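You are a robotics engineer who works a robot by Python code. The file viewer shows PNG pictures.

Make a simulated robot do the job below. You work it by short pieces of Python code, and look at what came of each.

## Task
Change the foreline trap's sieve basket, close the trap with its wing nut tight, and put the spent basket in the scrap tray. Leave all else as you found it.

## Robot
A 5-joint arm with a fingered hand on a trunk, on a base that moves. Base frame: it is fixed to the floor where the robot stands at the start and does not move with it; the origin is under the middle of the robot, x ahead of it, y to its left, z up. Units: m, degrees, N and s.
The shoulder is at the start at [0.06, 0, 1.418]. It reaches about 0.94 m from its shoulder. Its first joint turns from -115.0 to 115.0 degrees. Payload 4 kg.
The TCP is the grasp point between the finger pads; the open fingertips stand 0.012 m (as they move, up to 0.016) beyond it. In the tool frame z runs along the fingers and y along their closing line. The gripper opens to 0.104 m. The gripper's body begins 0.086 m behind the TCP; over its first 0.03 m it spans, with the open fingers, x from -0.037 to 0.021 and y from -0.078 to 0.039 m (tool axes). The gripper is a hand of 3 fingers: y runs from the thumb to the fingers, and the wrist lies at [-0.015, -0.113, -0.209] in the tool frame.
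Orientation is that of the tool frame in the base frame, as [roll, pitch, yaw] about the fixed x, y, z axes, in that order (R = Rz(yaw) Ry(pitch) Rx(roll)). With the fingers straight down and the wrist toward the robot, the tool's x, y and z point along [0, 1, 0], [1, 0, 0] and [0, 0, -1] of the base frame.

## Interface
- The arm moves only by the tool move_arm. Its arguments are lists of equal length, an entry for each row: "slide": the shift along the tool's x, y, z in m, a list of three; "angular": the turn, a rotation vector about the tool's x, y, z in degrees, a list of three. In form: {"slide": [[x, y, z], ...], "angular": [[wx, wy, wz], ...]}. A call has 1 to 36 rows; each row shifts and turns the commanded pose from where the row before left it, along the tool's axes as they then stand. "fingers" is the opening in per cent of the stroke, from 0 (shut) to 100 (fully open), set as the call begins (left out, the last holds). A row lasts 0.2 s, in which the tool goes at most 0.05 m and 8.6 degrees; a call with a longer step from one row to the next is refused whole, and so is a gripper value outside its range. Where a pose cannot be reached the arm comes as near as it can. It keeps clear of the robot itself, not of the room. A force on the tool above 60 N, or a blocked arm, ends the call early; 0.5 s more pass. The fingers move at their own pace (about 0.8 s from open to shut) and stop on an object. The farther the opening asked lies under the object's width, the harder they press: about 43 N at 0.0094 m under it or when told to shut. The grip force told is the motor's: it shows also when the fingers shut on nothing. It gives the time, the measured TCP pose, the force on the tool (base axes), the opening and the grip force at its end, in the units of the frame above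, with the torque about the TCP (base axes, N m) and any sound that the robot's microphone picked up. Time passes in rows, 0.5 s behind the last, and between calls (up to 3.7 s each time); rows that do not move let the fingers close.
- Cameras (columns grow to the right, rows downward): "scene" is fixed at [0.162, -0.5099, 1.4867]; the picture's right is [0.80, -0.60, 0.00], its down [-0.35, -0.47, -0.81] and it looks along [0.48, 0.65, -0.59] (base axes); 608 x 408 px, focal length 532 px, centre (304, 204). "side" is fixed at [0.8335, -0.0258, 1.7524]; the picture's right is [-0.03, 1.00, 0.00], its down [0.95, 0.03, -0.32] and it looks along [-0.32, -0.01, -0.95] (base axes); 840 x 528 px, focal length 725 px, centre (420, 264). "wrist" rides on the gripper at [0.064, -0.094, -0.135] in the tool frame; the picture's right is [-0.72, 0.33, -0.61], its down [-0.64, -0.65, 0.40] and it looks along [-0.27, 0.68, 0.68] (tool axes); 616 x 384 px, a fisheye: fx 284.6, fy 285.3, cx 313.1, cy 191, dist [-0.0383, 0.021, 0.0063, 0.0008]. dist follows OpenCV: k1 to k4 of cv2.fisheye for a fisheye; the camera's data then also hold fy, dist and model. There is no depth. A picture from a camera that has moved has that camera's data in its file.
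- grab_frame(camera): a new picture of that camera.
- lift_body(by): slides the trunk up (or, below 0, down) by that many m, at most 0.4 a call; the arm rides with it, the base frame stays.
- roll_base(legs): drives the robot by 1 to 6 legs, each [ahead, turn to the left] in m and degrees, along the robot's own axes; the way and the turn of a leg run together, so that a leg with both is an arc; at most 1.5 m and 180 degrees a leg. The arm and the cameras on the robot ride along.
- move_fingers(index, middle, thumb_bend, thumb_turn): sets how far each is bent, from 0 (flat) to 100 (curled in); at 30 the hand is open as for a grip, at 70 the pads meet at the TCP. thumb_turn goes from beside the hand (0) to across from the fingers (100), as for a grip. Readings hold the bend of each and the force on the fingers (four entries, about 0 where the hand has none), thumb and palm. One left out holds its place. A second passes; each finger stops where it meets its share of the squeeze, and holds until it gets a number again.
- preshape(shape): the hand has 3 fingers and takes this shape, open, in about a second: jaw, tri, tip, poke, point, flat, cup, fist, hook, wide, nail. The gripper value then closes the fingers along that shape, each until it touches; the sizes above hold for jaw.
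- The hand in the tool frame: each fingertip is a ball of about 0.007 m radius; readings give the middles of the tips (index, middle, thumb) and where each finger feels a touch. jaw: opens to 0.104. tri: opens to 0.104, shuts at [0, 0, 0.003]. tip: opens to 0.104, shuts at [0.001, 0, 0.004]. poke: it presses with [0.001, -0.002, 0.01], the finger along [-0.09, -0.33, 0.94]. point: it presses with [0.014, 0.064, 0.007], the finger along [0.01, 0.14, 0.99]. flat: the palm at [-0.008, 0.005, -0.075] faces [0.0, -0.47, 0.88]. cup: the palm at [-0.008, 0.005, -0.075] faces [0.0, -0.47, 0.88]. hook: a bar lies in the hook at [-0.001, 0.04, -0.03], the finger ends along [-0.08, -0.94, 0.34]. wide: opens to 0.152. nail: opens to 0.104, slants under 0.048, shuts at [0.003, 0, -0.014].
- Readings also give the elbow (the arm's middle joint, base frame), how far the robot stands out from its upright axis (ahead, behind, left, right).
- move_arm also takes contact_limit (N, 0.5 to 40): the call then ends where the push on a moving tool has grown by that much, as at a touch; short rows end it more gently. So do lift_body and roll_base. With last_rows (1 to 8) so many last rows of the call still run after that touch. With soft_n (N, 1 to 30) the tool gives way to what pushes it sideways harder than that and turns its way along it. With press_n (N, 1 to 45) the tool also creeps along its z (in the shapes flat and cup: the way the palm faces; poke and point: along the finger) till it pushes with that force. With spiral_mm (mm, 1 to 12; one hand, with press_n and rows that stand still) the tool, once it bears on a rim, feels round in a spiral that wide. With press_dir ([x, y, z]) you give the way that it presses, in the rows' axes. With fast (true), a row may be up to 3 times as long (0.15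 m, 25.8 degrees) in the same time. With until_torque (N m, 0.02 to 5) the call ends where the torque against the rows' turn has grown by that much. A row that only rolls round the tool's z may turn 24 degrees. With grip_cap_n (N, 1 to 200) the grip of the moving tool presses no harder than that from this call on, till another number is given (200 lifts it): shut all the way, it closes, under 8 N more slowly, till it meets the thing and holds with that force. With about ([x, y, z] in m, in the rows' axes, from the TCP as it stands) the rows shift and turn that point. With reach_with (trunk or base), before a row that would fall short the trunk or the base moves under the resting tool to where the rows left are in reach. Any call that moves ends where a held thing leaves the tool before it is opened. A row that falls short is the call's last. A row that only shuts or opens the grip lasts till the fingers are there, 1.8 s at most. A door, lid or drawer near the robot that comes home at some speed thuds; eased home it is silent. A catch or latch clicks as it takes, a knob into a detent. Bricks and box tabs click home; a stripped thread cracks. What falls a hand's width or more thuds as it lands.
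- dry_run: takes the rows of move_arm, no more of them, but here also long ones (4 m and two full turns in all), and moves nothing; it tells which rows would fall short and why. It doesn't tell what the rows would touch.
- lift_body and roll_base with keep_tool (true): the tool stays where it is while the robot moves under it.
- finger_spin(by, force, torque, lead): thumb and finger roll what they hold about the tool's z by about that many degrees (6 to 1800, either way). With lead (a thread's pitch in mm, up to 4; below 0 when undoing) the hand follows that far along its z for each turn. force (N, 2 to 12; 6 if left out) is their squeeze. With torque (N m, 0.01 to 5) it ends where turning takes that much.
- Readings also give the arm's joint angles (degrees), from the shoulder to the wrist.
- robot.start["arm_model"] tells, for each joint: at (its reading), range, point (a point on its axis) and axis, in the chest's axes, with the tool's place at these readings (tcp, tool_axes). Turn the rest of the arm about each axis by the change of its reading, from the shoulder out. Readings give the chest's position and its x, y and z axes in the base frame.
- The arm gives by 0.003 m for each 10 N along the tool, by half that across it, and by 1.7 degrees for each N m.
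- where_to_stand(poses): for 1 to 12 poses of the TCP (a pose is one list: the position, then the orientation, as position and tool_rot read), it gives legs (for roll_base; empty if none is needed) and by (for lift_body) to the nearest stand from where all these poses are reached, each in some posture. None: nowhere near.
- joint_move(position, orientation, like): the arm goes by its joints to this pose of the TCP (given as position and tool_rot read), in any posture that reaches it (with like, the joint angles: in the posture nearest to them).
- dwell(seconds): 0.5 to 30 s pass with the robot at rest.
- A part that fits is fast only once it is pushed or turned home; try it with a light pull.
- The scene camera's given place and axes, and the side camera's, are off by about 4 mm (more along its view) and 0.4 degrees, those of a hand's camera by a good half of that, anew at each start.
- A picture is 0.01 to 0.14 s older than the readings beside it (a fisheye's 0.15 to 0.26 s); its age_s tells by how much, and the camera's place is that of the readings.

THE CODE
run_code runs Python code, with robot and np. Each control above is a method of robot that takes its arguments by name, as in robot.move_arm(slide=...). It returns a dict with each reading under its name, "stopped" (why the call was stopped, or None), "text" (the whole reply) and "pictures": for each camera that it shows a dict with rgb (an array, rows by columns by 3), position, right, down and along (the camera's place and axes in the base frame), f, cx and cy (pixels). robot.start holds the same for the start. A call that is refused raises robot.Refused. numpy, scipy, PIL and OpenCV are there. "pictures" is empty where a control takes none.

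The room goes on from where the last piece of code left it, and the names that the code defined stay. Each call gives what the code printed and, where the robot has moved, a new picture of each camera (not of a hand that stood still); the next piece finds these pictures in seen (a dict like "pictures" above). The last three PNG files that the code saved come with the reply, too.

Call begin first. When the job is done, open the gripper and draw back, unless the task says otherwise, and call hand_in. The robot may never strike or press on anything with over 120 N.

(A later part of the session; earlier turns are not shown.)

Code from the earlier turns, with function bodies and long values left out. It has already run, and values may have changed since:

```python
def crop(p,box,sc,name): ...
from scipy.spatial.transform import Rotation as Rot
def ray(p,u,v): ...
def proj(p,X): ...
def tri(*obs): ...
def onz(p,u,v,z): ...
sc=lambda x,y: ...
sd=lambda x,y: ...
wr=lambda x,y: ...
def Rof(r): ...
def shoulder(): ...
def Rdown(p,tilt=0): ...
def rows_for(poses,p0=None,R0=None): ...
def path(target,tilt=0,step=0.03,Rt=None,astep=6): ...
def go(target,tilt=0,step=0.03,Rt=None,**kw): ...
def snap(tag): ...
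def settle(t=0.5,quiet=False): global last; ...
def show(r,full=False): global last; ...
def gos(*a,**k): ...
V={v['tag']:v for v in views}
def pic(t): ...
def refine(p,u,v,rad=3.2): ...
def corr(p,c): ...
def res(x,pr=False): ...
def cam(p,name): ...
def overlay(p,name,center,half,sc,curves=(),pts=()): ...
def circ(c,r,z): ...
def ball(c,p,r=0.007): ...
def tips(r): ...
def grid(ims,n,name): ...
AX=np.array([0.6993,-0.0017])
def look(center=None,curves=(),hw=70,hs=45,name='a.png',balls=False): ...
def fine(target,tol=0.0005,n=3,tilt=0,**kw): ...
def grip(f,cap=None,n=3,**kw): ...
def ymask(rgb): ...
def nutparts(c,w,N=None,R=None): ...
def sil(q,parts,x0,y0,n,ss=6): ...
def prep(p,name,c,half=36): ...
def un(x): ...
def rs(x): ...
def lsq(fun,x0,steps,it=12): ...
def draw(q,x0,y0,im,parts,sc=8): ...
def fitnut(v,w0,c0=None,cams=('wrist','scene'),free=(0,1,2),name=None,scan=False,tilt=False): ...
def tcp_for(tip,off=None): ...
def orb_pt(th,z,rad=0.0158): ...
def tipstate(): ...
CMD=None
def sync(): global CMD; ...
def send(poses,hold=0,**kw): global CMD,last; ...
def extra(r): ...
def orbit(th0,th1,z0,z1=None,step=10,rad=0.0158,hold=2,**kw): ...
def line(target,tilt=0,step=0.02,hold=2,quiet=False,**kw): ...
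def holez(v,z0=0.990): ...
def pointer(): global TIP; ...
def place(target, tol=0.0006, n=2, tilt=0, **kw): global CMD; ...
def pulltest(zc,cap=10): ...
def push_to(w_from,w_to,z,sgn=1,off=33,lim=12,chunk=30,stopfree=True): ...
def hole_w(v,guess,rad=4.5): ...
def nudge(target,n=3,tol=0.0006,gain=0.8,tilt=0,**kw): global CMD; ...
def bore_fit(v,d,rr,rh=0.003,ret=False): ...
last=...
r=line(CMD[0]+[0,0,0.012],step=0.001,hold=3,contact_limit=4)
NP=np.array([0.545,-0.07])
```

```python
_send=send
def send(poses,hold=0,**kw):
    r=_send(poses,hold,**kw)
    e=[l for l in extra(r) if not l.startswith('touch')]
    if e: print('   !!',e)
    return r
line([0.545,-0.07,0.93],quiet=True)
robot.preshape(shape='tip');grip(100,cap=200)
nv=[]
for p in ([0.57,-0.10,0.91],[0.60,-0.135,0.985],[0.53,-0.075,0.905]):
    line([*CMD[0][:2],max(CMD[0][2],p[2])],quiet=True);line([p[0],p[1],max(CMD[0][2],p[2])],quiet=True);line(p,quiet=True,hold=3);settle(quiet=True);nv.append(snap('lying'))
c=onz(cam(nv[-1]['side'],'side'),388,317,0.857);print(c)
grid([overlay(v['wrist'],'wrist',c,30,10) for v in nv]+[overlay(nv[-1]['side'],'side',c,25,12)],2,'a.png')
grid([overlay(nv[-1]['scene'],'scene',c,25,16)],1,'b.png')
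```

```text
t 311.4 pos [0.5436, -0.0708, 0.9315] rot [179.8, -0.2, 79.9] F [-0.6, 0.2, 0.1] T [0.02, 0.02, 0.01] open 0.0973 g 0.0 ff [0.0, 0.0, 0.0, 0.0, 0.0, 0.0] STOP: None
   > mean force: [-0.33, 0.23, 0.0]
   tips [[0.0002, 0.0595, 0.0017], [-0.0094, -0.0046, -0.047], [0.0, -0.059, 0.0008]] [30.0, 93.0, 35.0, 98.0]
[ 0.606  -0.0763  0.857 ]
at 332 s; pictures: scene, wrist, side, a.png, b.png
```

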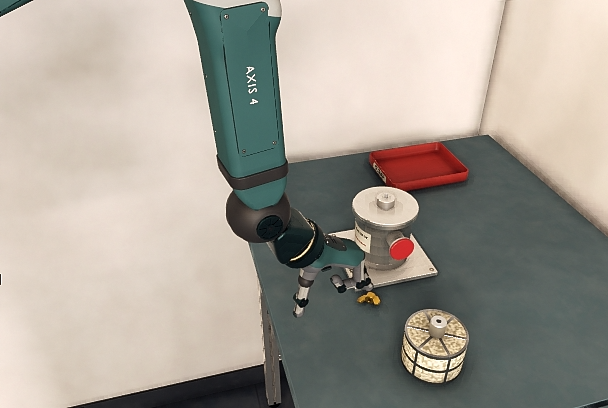

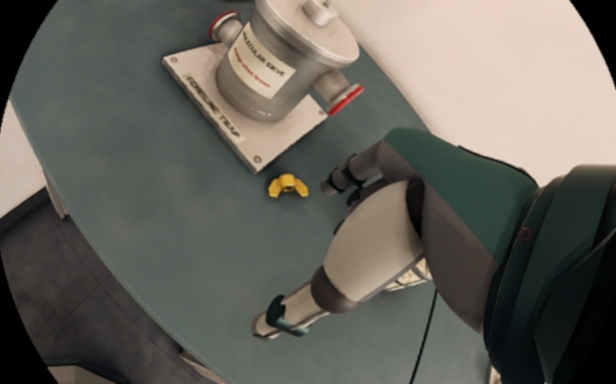

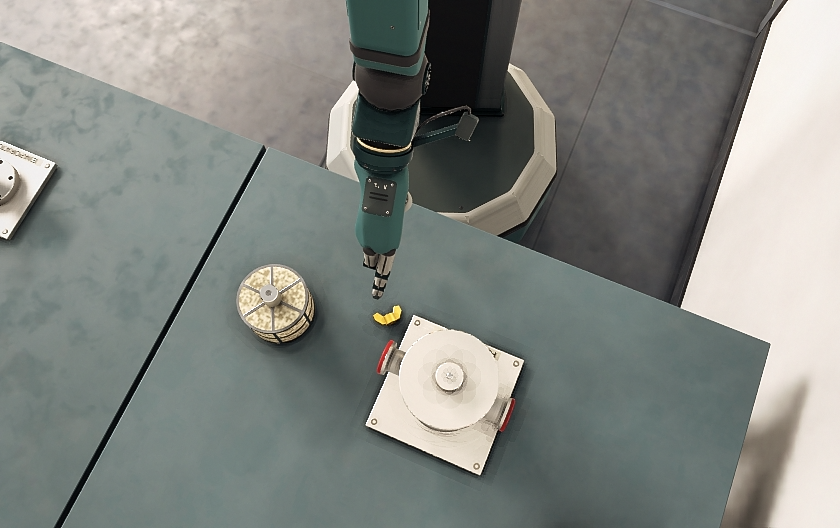

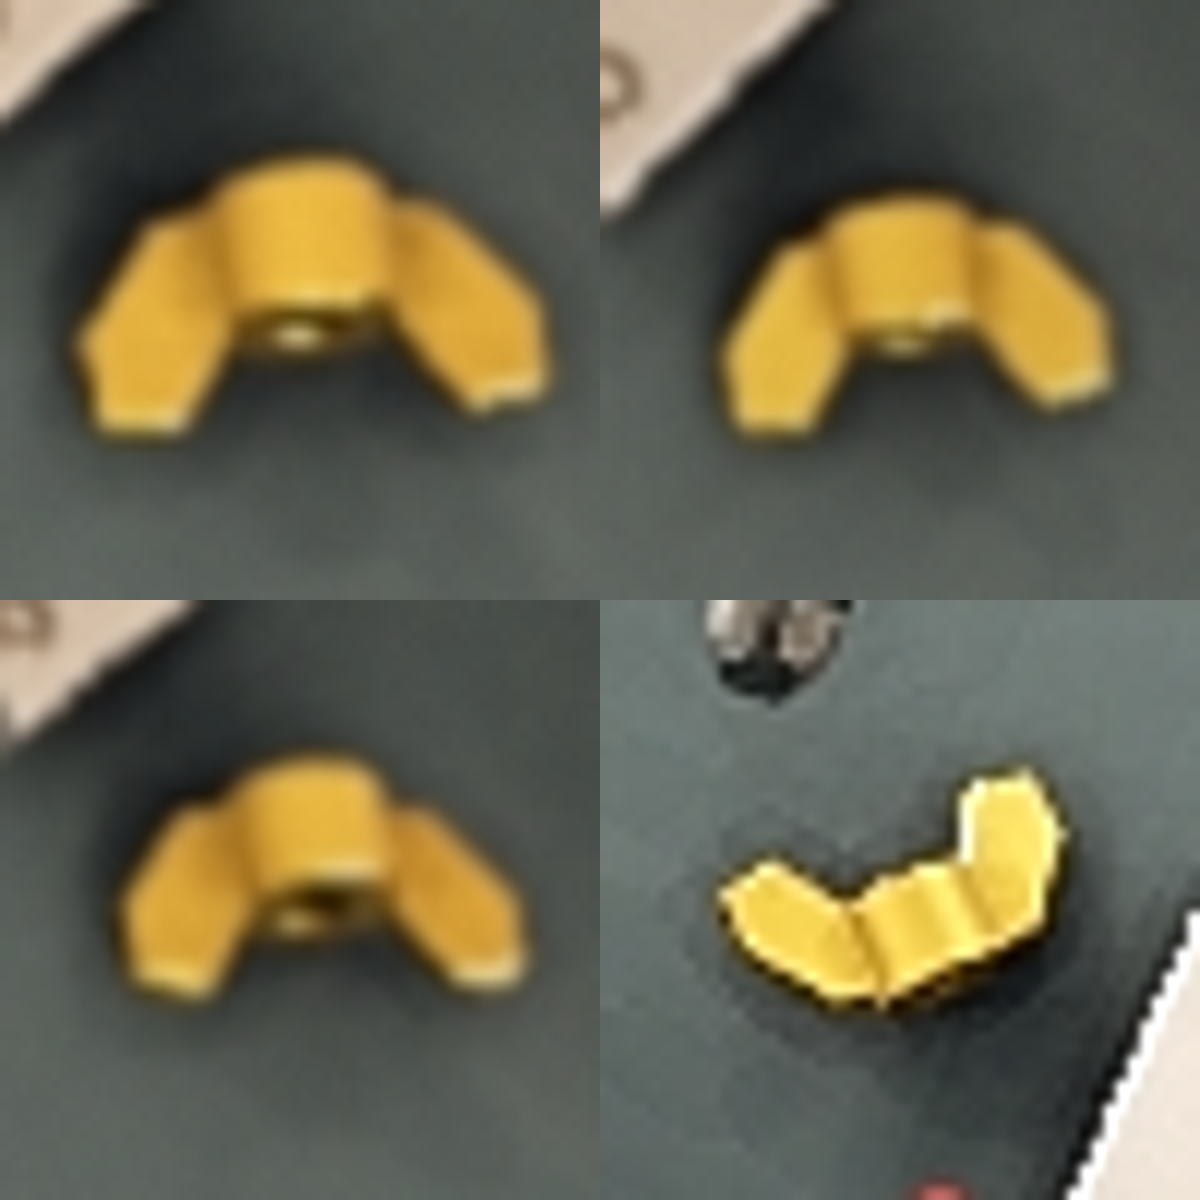

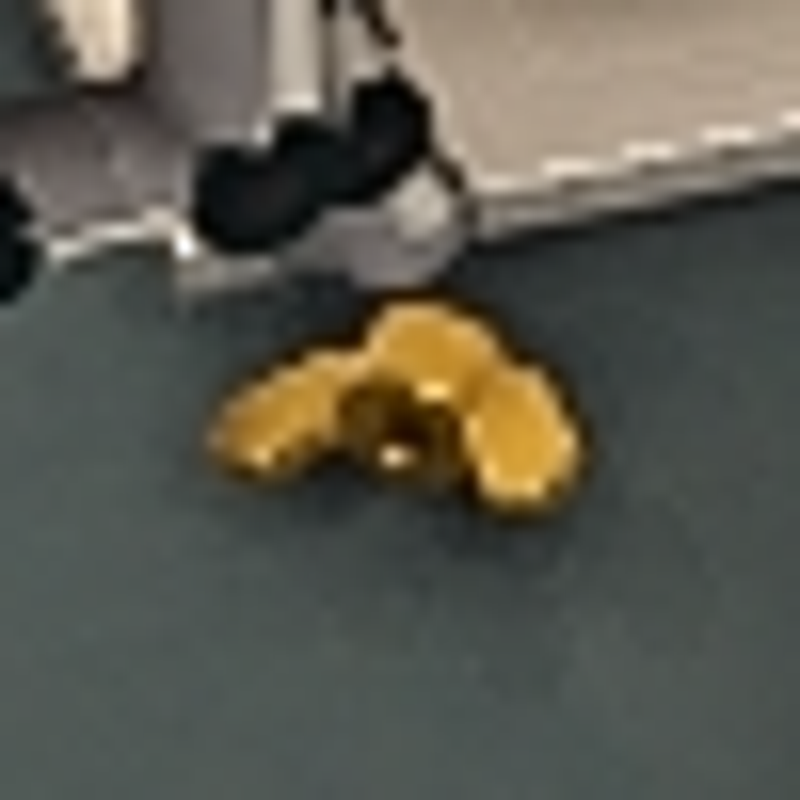

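```python
def parts6(c,R,N=None): return nutparts(np.array(c),0.0,N,R=R)
def Rlying(yaw):
    a=np.array([np.cos(yaw),np.sin(yaw),0]);n=np.array([0,0,1.]);e=np.cross(n,a)   # x=span, y=normal, z=axis
    return np.stack([e,n,a],1)
R0=Rlying(np.radians(203));print(np.linalg.det(R0))
c0=np.array([0.606,-0.0763,0.8575])-R0[:,2]*0.008
pp=[prep(v['wrist'],'wrist',c0+R0[:,2]*0.009,32) for v in nv]+[prep(nv[-1][n],n,c0+R0[:,2]*0.009,22) for n in ('side','scene')]
pu=[prep(V[t]['wrist'],'wrist',[*AX,0.987],28) for t in 'ABEF']
WP=np.array([[0.0065,0.0015],[0.0115,0.002],[0.019,0.012],[0.018,0.019],[0.012,0.019],[0.0065,0.011]])
def rs(x):
    N=un(x);out=[];R=Rot.from_rotvec(x[18:21]).as_matrix()@R0;P_=parts6(c0+x[15:18],R,N)
    for i,(q,x0,y0,n,y,im) in enumerate(pp):
        out.append((sil(q,P_,x0+x[21+2*i]*1000,y0+x[22+2*i]*1000,n)-y).ravel())
    P_=nutparts(np.array([*AX,0.9897-N['h']]),np.radians(68.7),N)
    for i,(q,x0,y0,n,y,im) in enumerate(pu):
        out.append(0.7*(sil(q,P_,x0+x[31+2*i]*1000,y0+x[32+2*i]*1000,n)-y).ravel())
    out.append((x[3:15]-WP.ravel())/0.001);out.append(x[21:]/0.0006)
    return np.concatenate(out)
x0=np.r_[0.0075,0.012,0.003,WP.ravel(),np.zeros(6),np.zeros(18)]
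x,c_=lsq(rs,x0,np.r_[np.full(15,0.0003),np.full(3,0.0004),np.full(3,0.03),np.full(18,0.0003)],it=15)
NUT=un(x);RN=Rot.from_rotvec(x[18:21]).as_matrix()@R0;CN=c0+x[15:18]
print(NUT,c_,x[21:]*1000);print('base',CN,'\nspan',RN[:,0],'normal',RN[:,1],'axis',RN[:,2],'lowest',min(P_[:,2].min() for P_ in parts6(CN,RN)))
grid([draw(q,x0_+x[21+2*i]*1000,y0+x[22+2*i]*1000,im,parts6(CN,RN),sc=int(448/n)) for i,(q,x0_,y0,n,y,im) in enumerate(pp)],3,'a.png')
```

```text
0.9999999999999999
{'r': np.float64(0.007510580449391198), 'h': np.float64(0.011249633340165604), 't': np.float64(0.0020676253519742354), 'wp': array([[0.0067, 0.0005],
       [0.0119, 0.0017],
       [0.019 , 0.0115],
       [0.018 , 0.0182],
       [0.0117, 0.0189],
       [0.0053, 0.0121]])} 166.56258792269526 [ 0.0594 -0.2866  0.1607 -0.3729  0.143   0.9142  0.1918  0.0312 -0.3213
 -0.5328 -0.5622  0.2595  0.3176 -0.774   0.4435 -0.0061  0.0865  0.8041]
base [ 0.614  -0.0706  0.8586] 
span [ 0.4515 -0.8392  0.3031] normal [-0.1144  0.2824  0.9524] axis [-0.8849 -0.4647  0.0315] lowest 0.851108520191944
at 332 s; pictures: a.png
```

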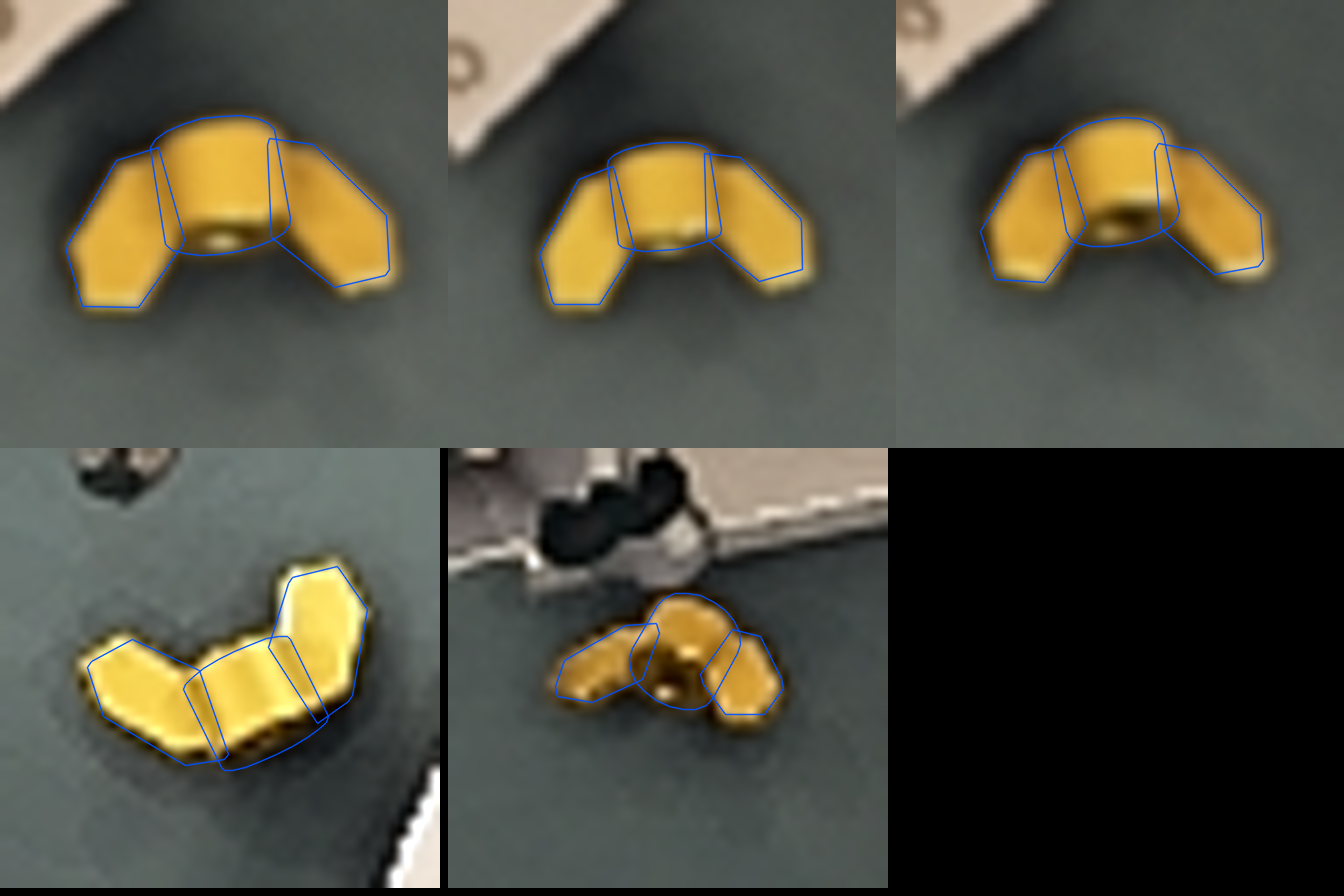

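```python
line([*CMD[0][:2],1.04],quiet=True)
robot.preshape(shape='tri')
line([0.699,-0.001,1.04],fingers=55,hold=4,quiet=True)
v=snap('lid0')
line([0.699,-0.001,0.995],step=0.01,hold=3);nudge([0.699,-0.001,0.995])
cur=[circ(AX,0.0155,0.978),circ(AX,0.0155,0.9615),circ(AX,0.002,0.988)]
grid([overlay(v['wrist'],'wrist',[*AX,0.98],30,12,cur),overlay(v['scene'],'scene',[*AX,0.98],20,18)],2,'b.png')
v=look([*AX,0.975],cur,hw=58,hs=35,balls=True)
```

```text
t 342.0 pos [0.6992, 0.001, 0.9983] rot [179.7, -0.1, 88.5] F [0.2, -0.2, 0.4] T [0.02, 0.0, 0.01] open 0.0552 g 0.1 ff [0.0, 0.0, 0.1, 0.0, 0.0, 0.0] STOP: None
   > mean force: [0.14, -0.11, 0.03]
nudged [0.6994, -0.001, 0.9955] cmd-meas [-0.8  -1.2  -3.78]
at 345 s; pictures: scene, wrist, side, b.png, a.png
```

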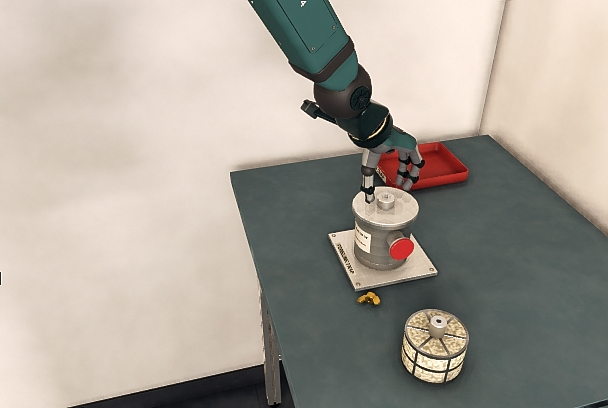

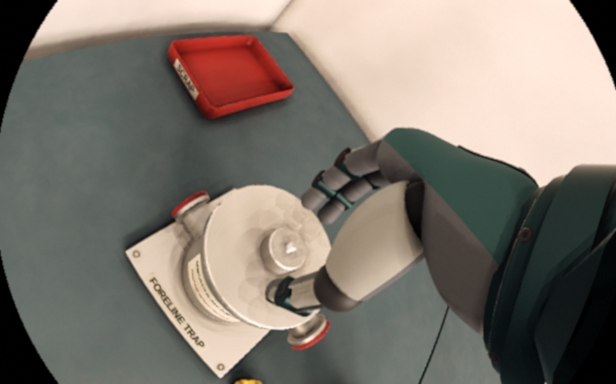

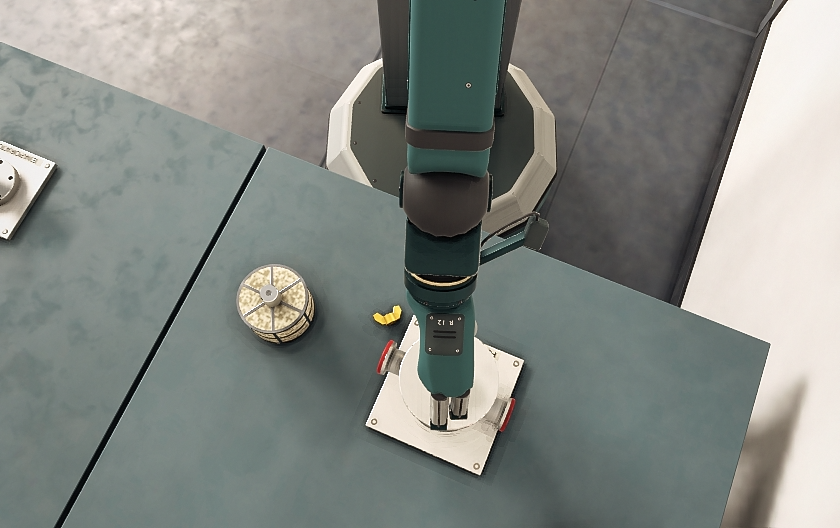

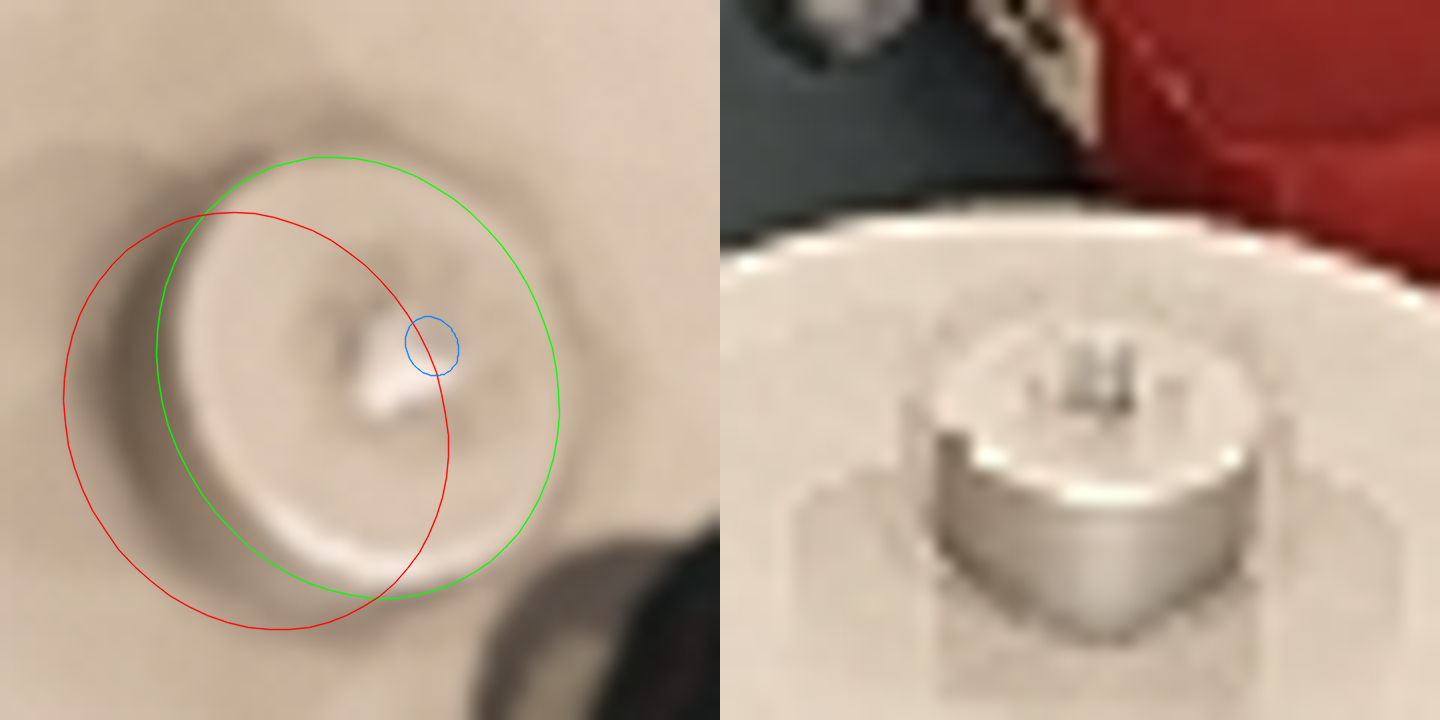

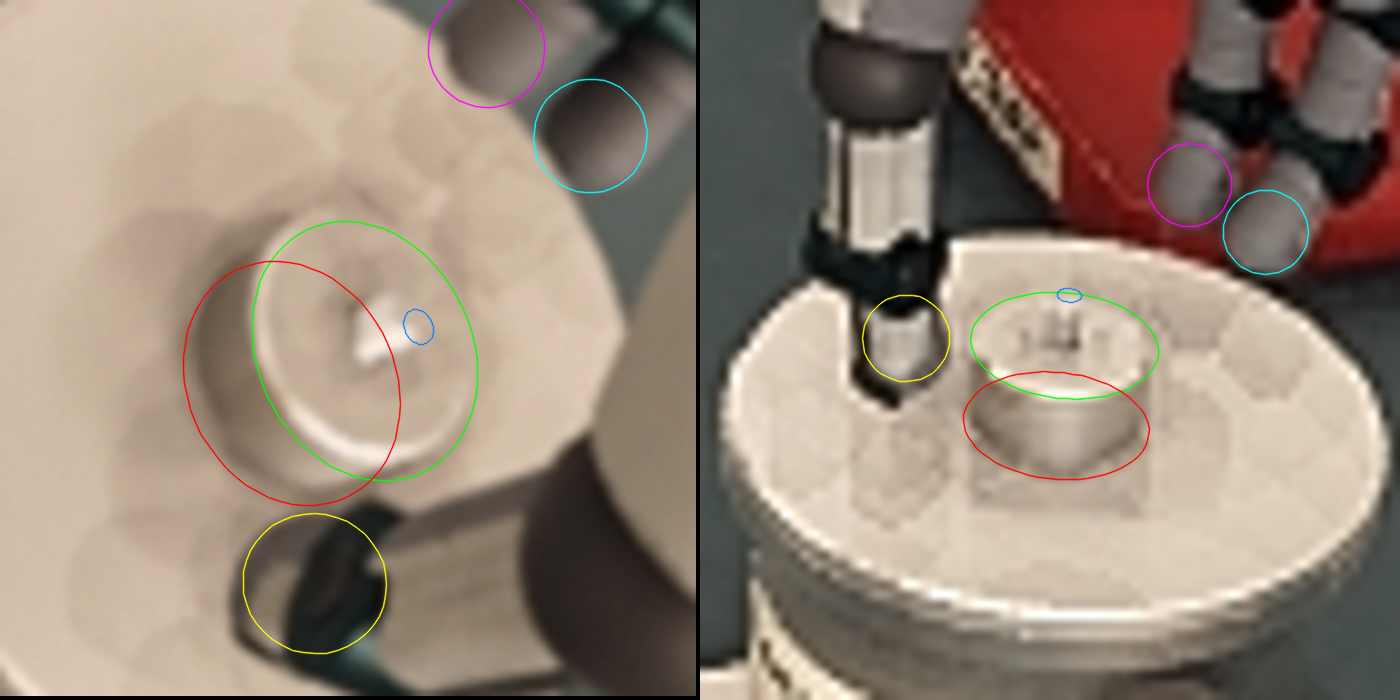

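```python
line(CMD[0]+[0,0,-0.014],step=0.004,hold=2,quiet=True)
c0_=CMD[0].copy();m0=np.array(last['position']);print(c0_-m0)
r=line(CMD[0]+[0,0,-0.012],step=0.001,hold=2,contact_limit=3);print(last['fingertips'])
```

```text
[-0.0008 -0.0011 -0.0042]
   !! ["stopped in row 11: the force on the tool changed by as much as was asked; the commanded pose now lies on the row's line, as far along as the tool got"]
t 348.7 pos [0.6989, -0.0009, 0.9748] rot [179.9, 0.0, 88.4] F [0.1, 0.1, 2.6] T [-0.01, -0.05, 0.01] open 0.059 g 0.0 ff [0.0, 1.8, 0.0, 0.1, 1.0, 0.0] STOP: stopped in row 11: the force on the tool changed by as much as was asked; the commanded pose now lies on the row's line, as far along as the tool got
   > touch: [-, [-0.0119, 0.0353, 0.0116], [0.004, -0.0415, 0.0123]]
   > stopped in row 11: the force on the tool changed by as much as was asked; the commanded pose now lies on the row's line, as far along as the tool got
[[0.0084, 0.0349, 0.004], [-0.0092, 0.0361, 0.0044], [0.0, -0.0357, 0.0041]]
at 349 s; pictures: scene, wrist, side
```

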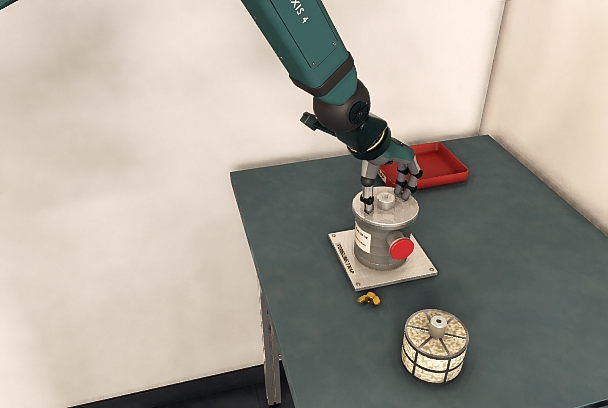

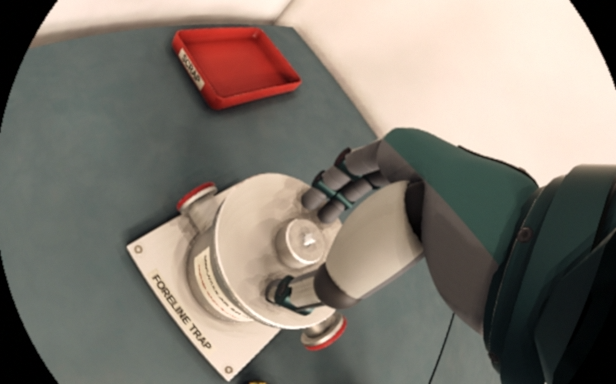

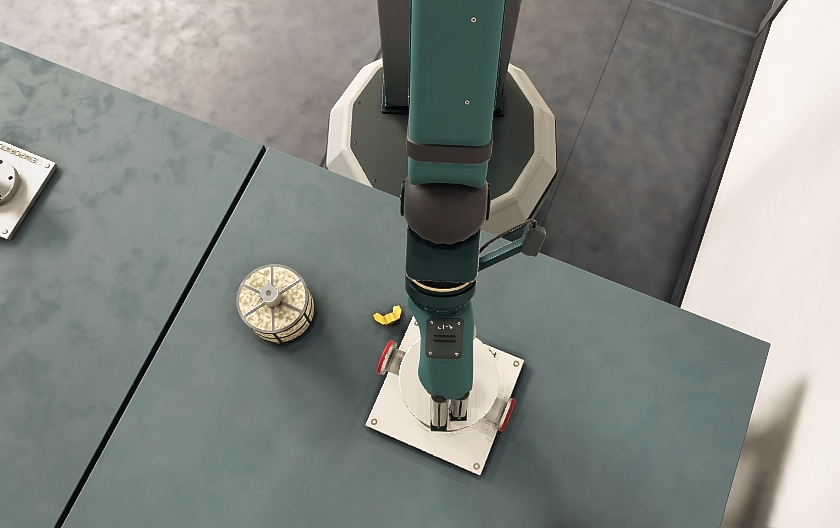

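```python
line(CMD[0]+[0,0,0.001],hold=2,quiet=True)
grip(0,cap=20,n=8);print(extra(last))
LID_ON=dict(pos=np.array(last['position']),tips=np.array(last['fingertips']));vL0=snap('lid_on')
r=line(CMD[0]+[0,0,0.006],step=0.001,hold=3,contact_limit=12);print(last['fingertips'])
settle(3);print(last['fingertips'])
v=look([*AX,0.97],hw=87,hs=43)
```

```text
t 352.6 pos [0.699, -0.0017, 0.9746] rot [179.9, 0.0, 88.4] F [-0.7, 0.1, 0.1] T [0.01, -0.05, -0.05] open 0.0247 g 14.7 ff [5.1, 6.8, 0.0, 0.1, 11.4, 0.0] STOP: None
   > mean force: [0.11, -0.16, 0.2]
   > touch: [[0.0065, 0.0155, 0.0028], [-0.0058, 0.0136, 0.0025], [0.0004, -0.0136, 0.0039]]
   tips [[0.0087, 0.0207, 0.004], [-0.0076, 0.0184, 0.0033], [0.0015, -0.0188, 0.0029]] [60.0, 62.0, 61.0, 100.0]
['touch: [[0.0065, 0.0155, 0.0028], [-0.0058, 0.0136, 0.0025], [0.0004, -0.0136, 0.0039]]']
t 354.8 pos [0.6995, -0.0026, 0.9813] rot [179.9, 0.0, 88.4] F [-0.9, -0.5, -1.3] T [0.0, -0.01, -0.01] open 0.022 g 20.2 ff [8.4, 9.3, 0.0, 0.0, 17.4, 0.1] STOP: None
   > mean force: [-1.18, -0.32, -2.32]
   > touch: [[0.0073, 0.016, 0.0034], [-0.0061, 0.0144, 0.0045], [0.0, -0.0125, 0.0031]]
[[0.0087, 0.0207, 0.004], [-0.0092, 0.0172, 0.0035], [0.0015, -0.0188, 0.0029]]
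t 357.8 pos [0.6995, -0.0026, 0.9813] rot [179.9, 0.0, 88.4] F [-1.4, 0.0, -1.6] T [0.02, 0.03, 0.0] open 0.022 g 20.0 ff [8.4, 9.3, 0.0, 0.0, 17.5, 0.0] STOP: None
   > mean force: [-0.88, -0.26, -1.89]
   > touch: [[0.0069, 0.0164, 0.0038], [-0.0054, 0.0138, 0.0035], [0.0001, -0.0136, 0.0028]]
[[0.0087, 0.0207, 0.004], [-0.0092, 0.0172, 0.0035], [0.0015, -0.0188, 0.0029]]
at 358 s; pictures: scene, wrist, side, a.png
```

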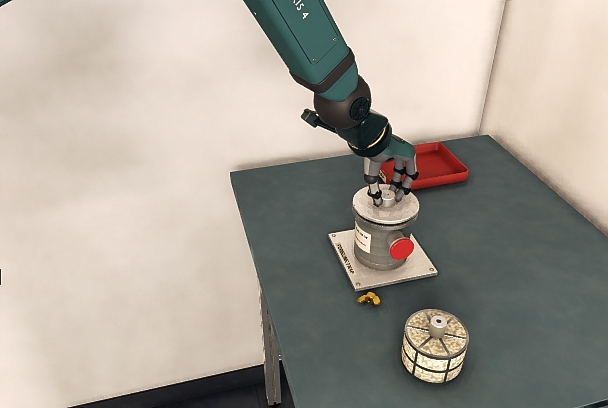

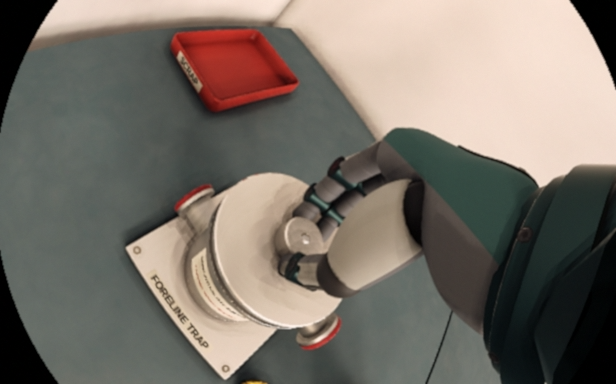

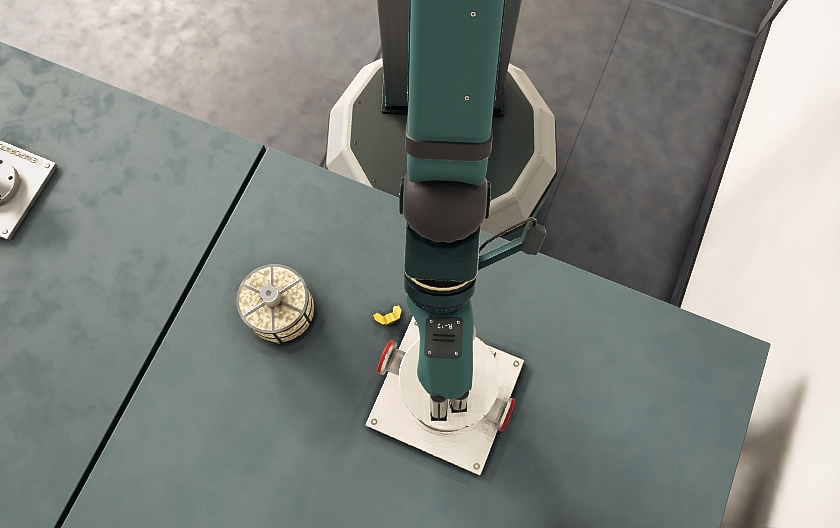

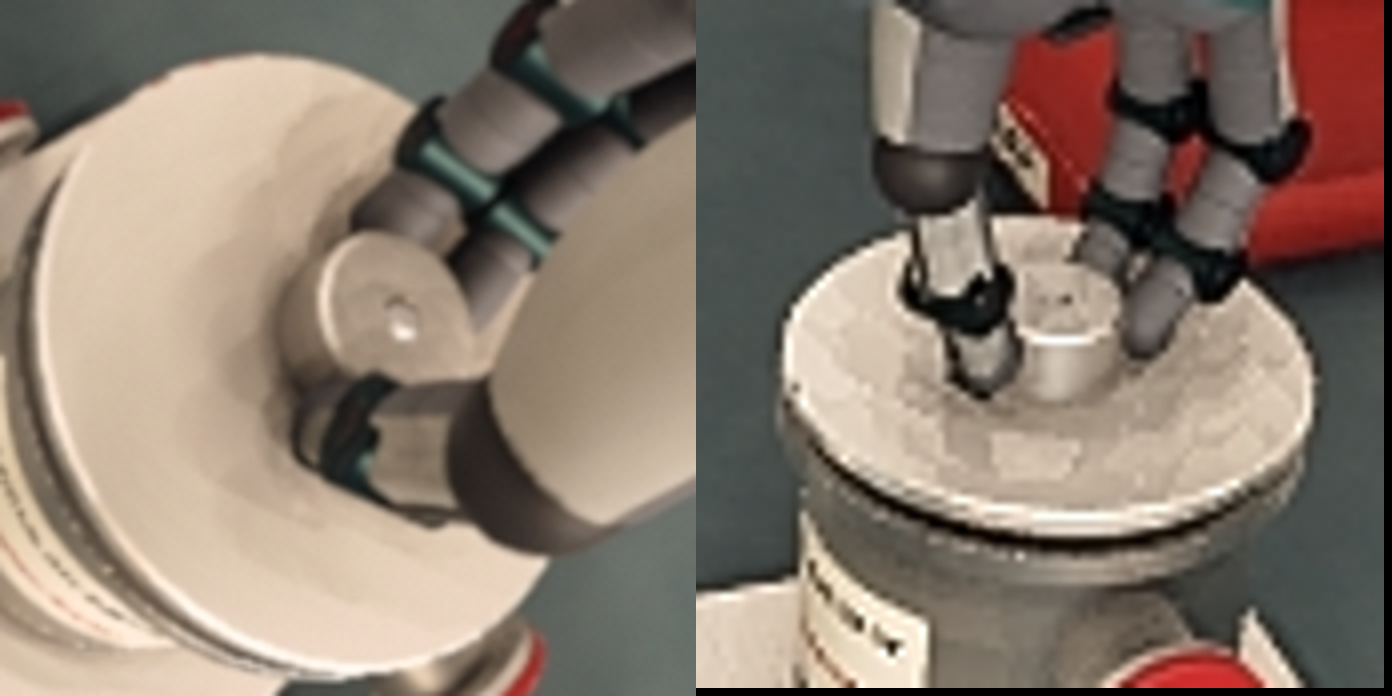

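```python
r=line(CMD[0]+[0,0,0.02],step=0.002,hold=3,contact_limit=8);print(last['fingertips'])
if not r['stopped']:
    r=line(CMD[0]+[0,0,0.035],step=0.003,hold=3,contact_limit=8);print(last['fingertips'])
vL1=look([*AX,0.99],hw=116,hs=58)
```

```text
t 360.8 pos [0.6995, 0.0002, 1.0024] rot [179.9, 0.0, 88.4] F [0.1, -0.2, -1.8] T [0.0, 0.01, 0.0] open 0.0221 g 20.2 ff [8.7, 10.2, 0.1, 0.1, 16.7, 0.0] STOP: None
   > mean force: [0.2, -0.39, -2.31]
   > touch: [[0.0063, 0.015, 0.0036], [-0.0059, 0.0143, 0.0046], [0.0001, -0.0124, 0.0022]]
[[0.0089, 0.0181, 0.0045], [-0.0092, 0.0172, 0.0035], [-0.0003, -0.0175, 0.0028]]
t 364.0 pos [0.6969, -0.0015, 1.0373] rot [179.9, 0.0, 88.4] F [0.7, 0.2, -1.5] T [-0.01, -0.03, -0.01] open 0.0221 g 19.8 ff [8.4, 8.2, 0.0, 0.0, 16.1, 0.0] STOP: None
   > mean force: [-0.59, 0.24, -1.87]
   > touch: [[0.0066, 0.0153, 0.0036], [-0.0066, 0.0135, 0.0038], [0.0, -0.0125, 0.0031]]
[[0.0079, 0.0195, 0.0044], [-0.0097, 0.0162, 0.0033], [-0.0003, -0.0175, 0.0028]]
at 364 s; pictures: scene, wrist, side, a.png
```

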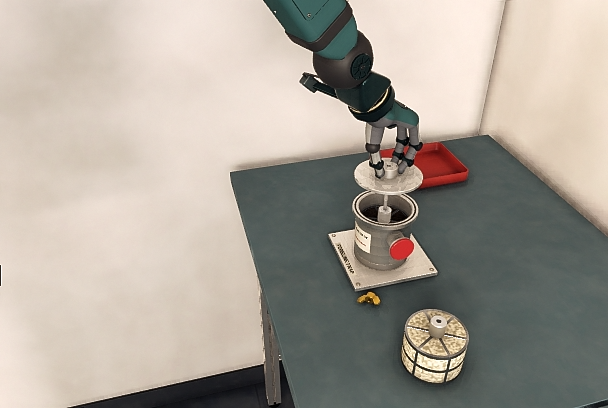

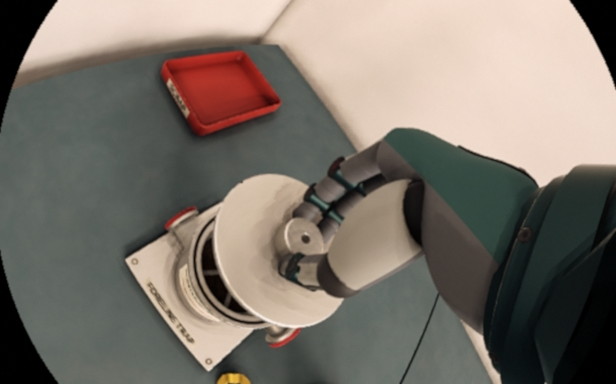

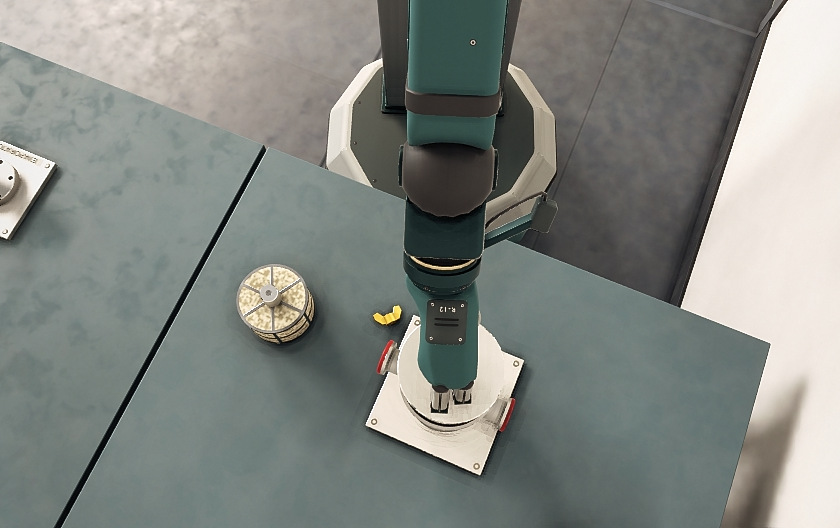

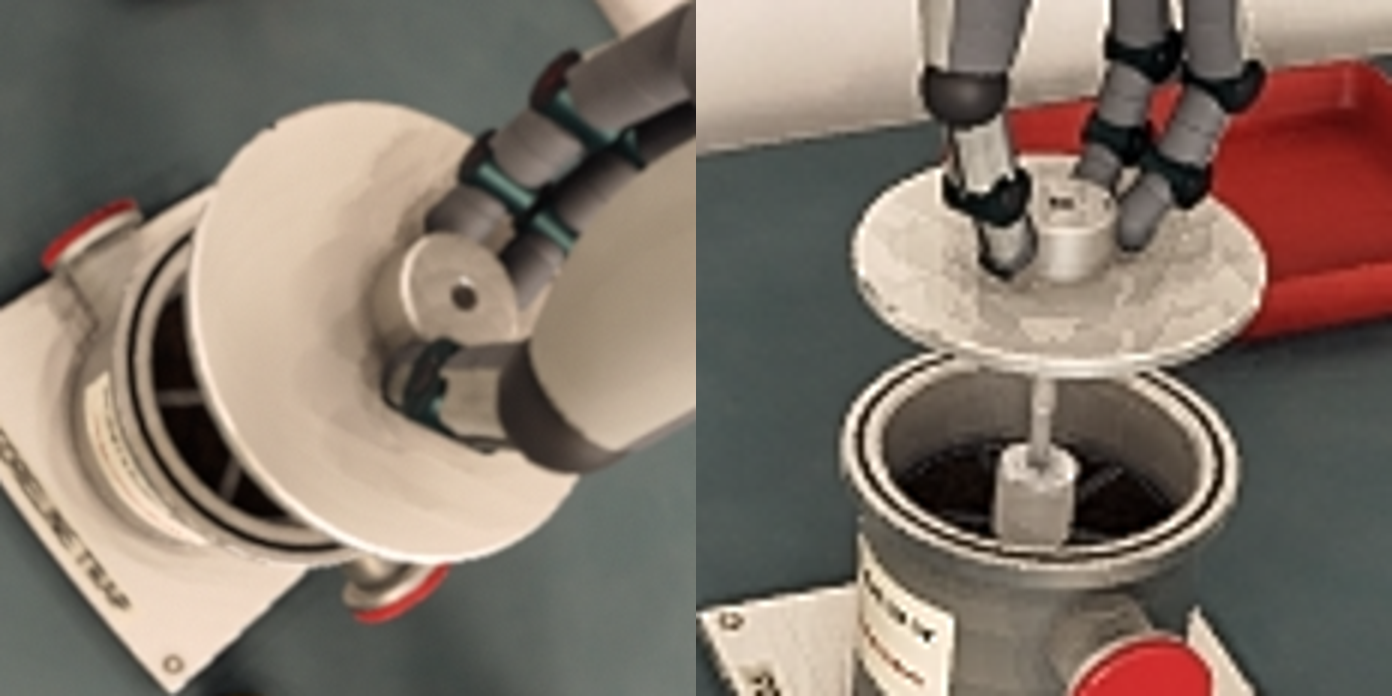

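```python
LP=np.array([0.735,-0.195])
r=line([*LP,1.035],step=0.012,hold=2);print(last['fingertips'])
r=line([*LP,0.90],step=0.012,hold=2,contact_limit=6);print(last['fingertips'])
r=line([*LP,0.86],step=0.002,hold=2,contact_limit=3.5);print(last['fingertips'])
v=look(np.array(last['position']),hw=116,hs=58)
```

```text
t 367.9 pos [0.735, -0.1972, 1.0355] rot [179.8, 0.0, 72.5] F [-0.7, 0.0, -2.0] T [0.0, 0.01, -0.03] open 0.0225 g 20.5 ff [10.4, 11.3, 0.0, 0.0, 17.9, 0.0] STOP: None
   > mean force: [0.25, 0.04, -2.21]
   > touch: [[0.0059, 0.0143, 0.0037], [-0.0057, 0.0147, 0.0044], [-0.0001, -0.0129, 0.0029]]
[[0.008, 0.0184, 0.0032], [-0.0084, 0.0171, 0.0031], [-0.0003, -0.0175, 0.0028]]
t 373.9 pos [0.7363, -0.1941, 0.8993] rot [179.8, 0.0, 72.5] F [-0.3, -0.2, -1.0] T [-0.01, -0.01, -0.01] open 0.0228 g 19.6 ff [9.6, 10.1, 0.0, 0.0, 17.2, 0.1] STOP: None
   > mean force: [-0.12, 0.15, -1.66]
   > touch: [[0.0067, 0.0145, 0.0033], [-0.0055, 0.0141, 0.0042], [0.0002, -0.0132, 0.0028]]
[[0.0091, 0.0186, 0.0027], [-0.0084, 0.0171, 0.0031], [0.0005, -0.0175, 0.0032]]
   !! ["stopped in row 18: the force on the tool changed by as much as was asked; the commanded pose now lies on the row's line, as far along as the tool got"]
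t 378.0 pos [0.7359, -0.1954, 0.8701] rot [179.8, 0.1, 72.5] F [-0.5, -0.4, -1.1] T [-0.04, -0.02, -0.02] open 0.0228 g 19.9 ff [10.6, 9.8, 0.1, 0.0, 17.6, 0.0] STOP: stopped in row 18: the force on the tool changed by as much as was asked; the commanded pose now lies on the row's line, as far along as the tool got
   > touch: [[0.0064, 0.0147, 0.0033], [-0.0066, 0.0132, 0.0035], [0.0009, -0.0129, 0.0025]]
   > stopped in row 18: the force on the tool changed by as much as was asked; the commanded pose now lies on the row's line, as far along as the tool got
[[0.0072, 0.0188, 0.0027], [-0.0084, 0.0171, 0.0031], [0.0005, -0.0175, 0.0032]]
at 378 s; pictures: scene, wrist, side, a.png
```

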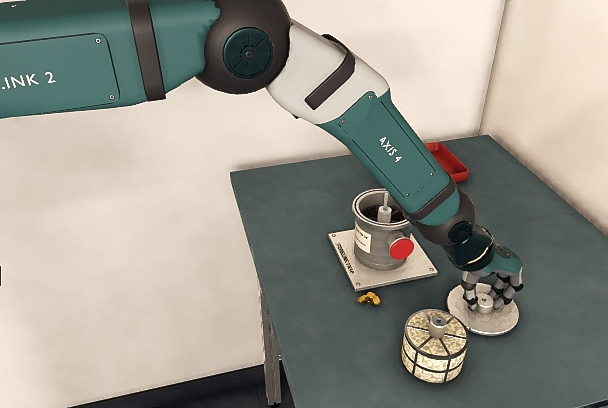

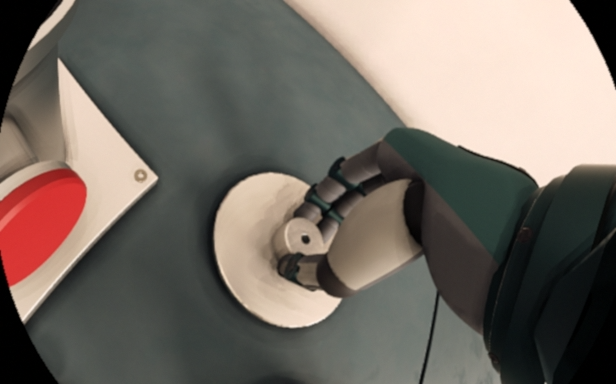

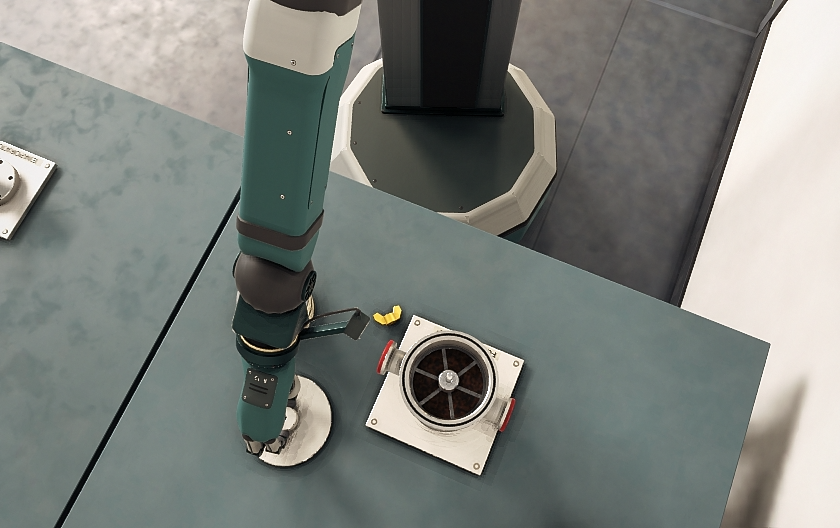

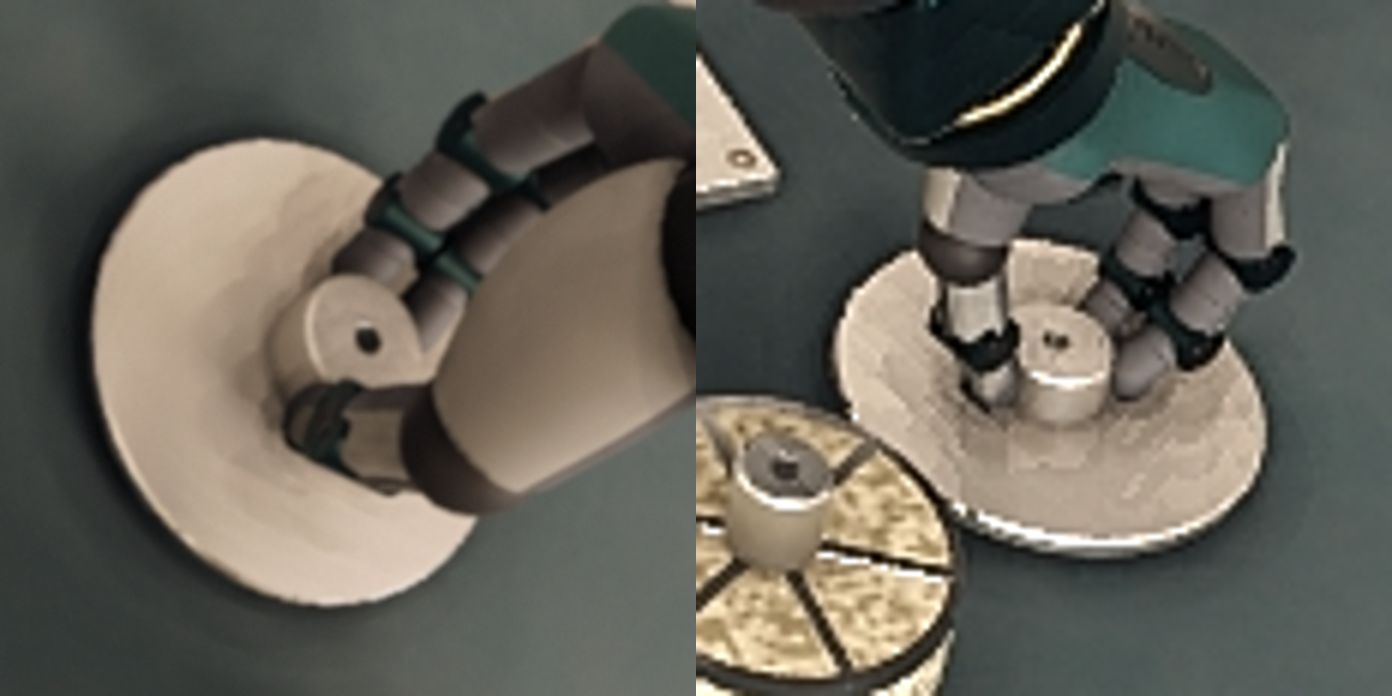

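```python
line(CMD[0]+[0,0,-0.001],hold=4);LID_P=np.array(last['position'])
grip(55,n=4)
line([*CMD[0][:2],0.91],step=0.008,quiet=True);line([*CMD[0][:2],1.05],step=0.025,quiet=True)
line([0.699,-0.001,1.05],quiet=True,hold=3);settle()
vo=snap('open')
cur=[circ(AX,0.011,0.953),circ(AX,0.045,0.958),circ(AX,0.002,0.986),circ(AX,0.041,0.929)]
grid([overlay(vo['wrist'],'wrist',[*AX,0.96],70,5,cur),overlay(vo['scene'],'scene',[*AX,0.96],35,10,cur),overlay(vo['wrist'],'wrist',[*AX,0.965],29,12),overlay(vo['scene'],'scene',[*AX,0.965],22,16)],2,'a.png')
```

```text
t 379.1 pos [0.7354, -0.195, 0.8699] rot [179.7, 0.0, 72.5] F [1.7, 0.4, 1.8] T [-0.02, -0.05, -0.02] open 0.0229 g 19.9 ff [10.7, 10.9, 0.1, 0.1, 17.4, 0.1] STOP: None
   > mean force: [0.39, -0.49, 2.01]
   > touch: [[0.0063, 0.015, 0.0024], [-0.0073, 0.013, 0.0052], [-0.0004, -0.0126, 0.0029]]
t 381.3 pos [0.7344, -0.1966, 0.8703] rot [179.8, 0.0, 72.5] F [0.0, 0.2, 0.3] T [0.03, 0.0, 0.01] open 0.0571 g 0.0 ff [0.0, 0.1, 0.0, 0.0, 0.0, 0.0] STOP: None
   > mean force: [0.09, 0.09, -0.04]
   tips [[0.0083, 0.0367, 0.0043], [-0.0079, 0.0361, 0.0042], [0.0, -0.038, 0.0035]] [48.0, 48.0, 48.0, 100.0]
t 388.2 pos [0.6984, -0.0018, 1.0499] rot [179.8, 0.1, 88.5] F [0.1, 0.5, -0.2] T [-0.01, 0.02, 0.0] open 0.0571 g 0.0 ff [0.0, 0.0, 0.1, 0.1, 0.0, 0.1] STOP: None
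   > mean force: [0.01, -0.1, 0.12]
at 388 s; pictures: scene, wrist, side, a.png
```

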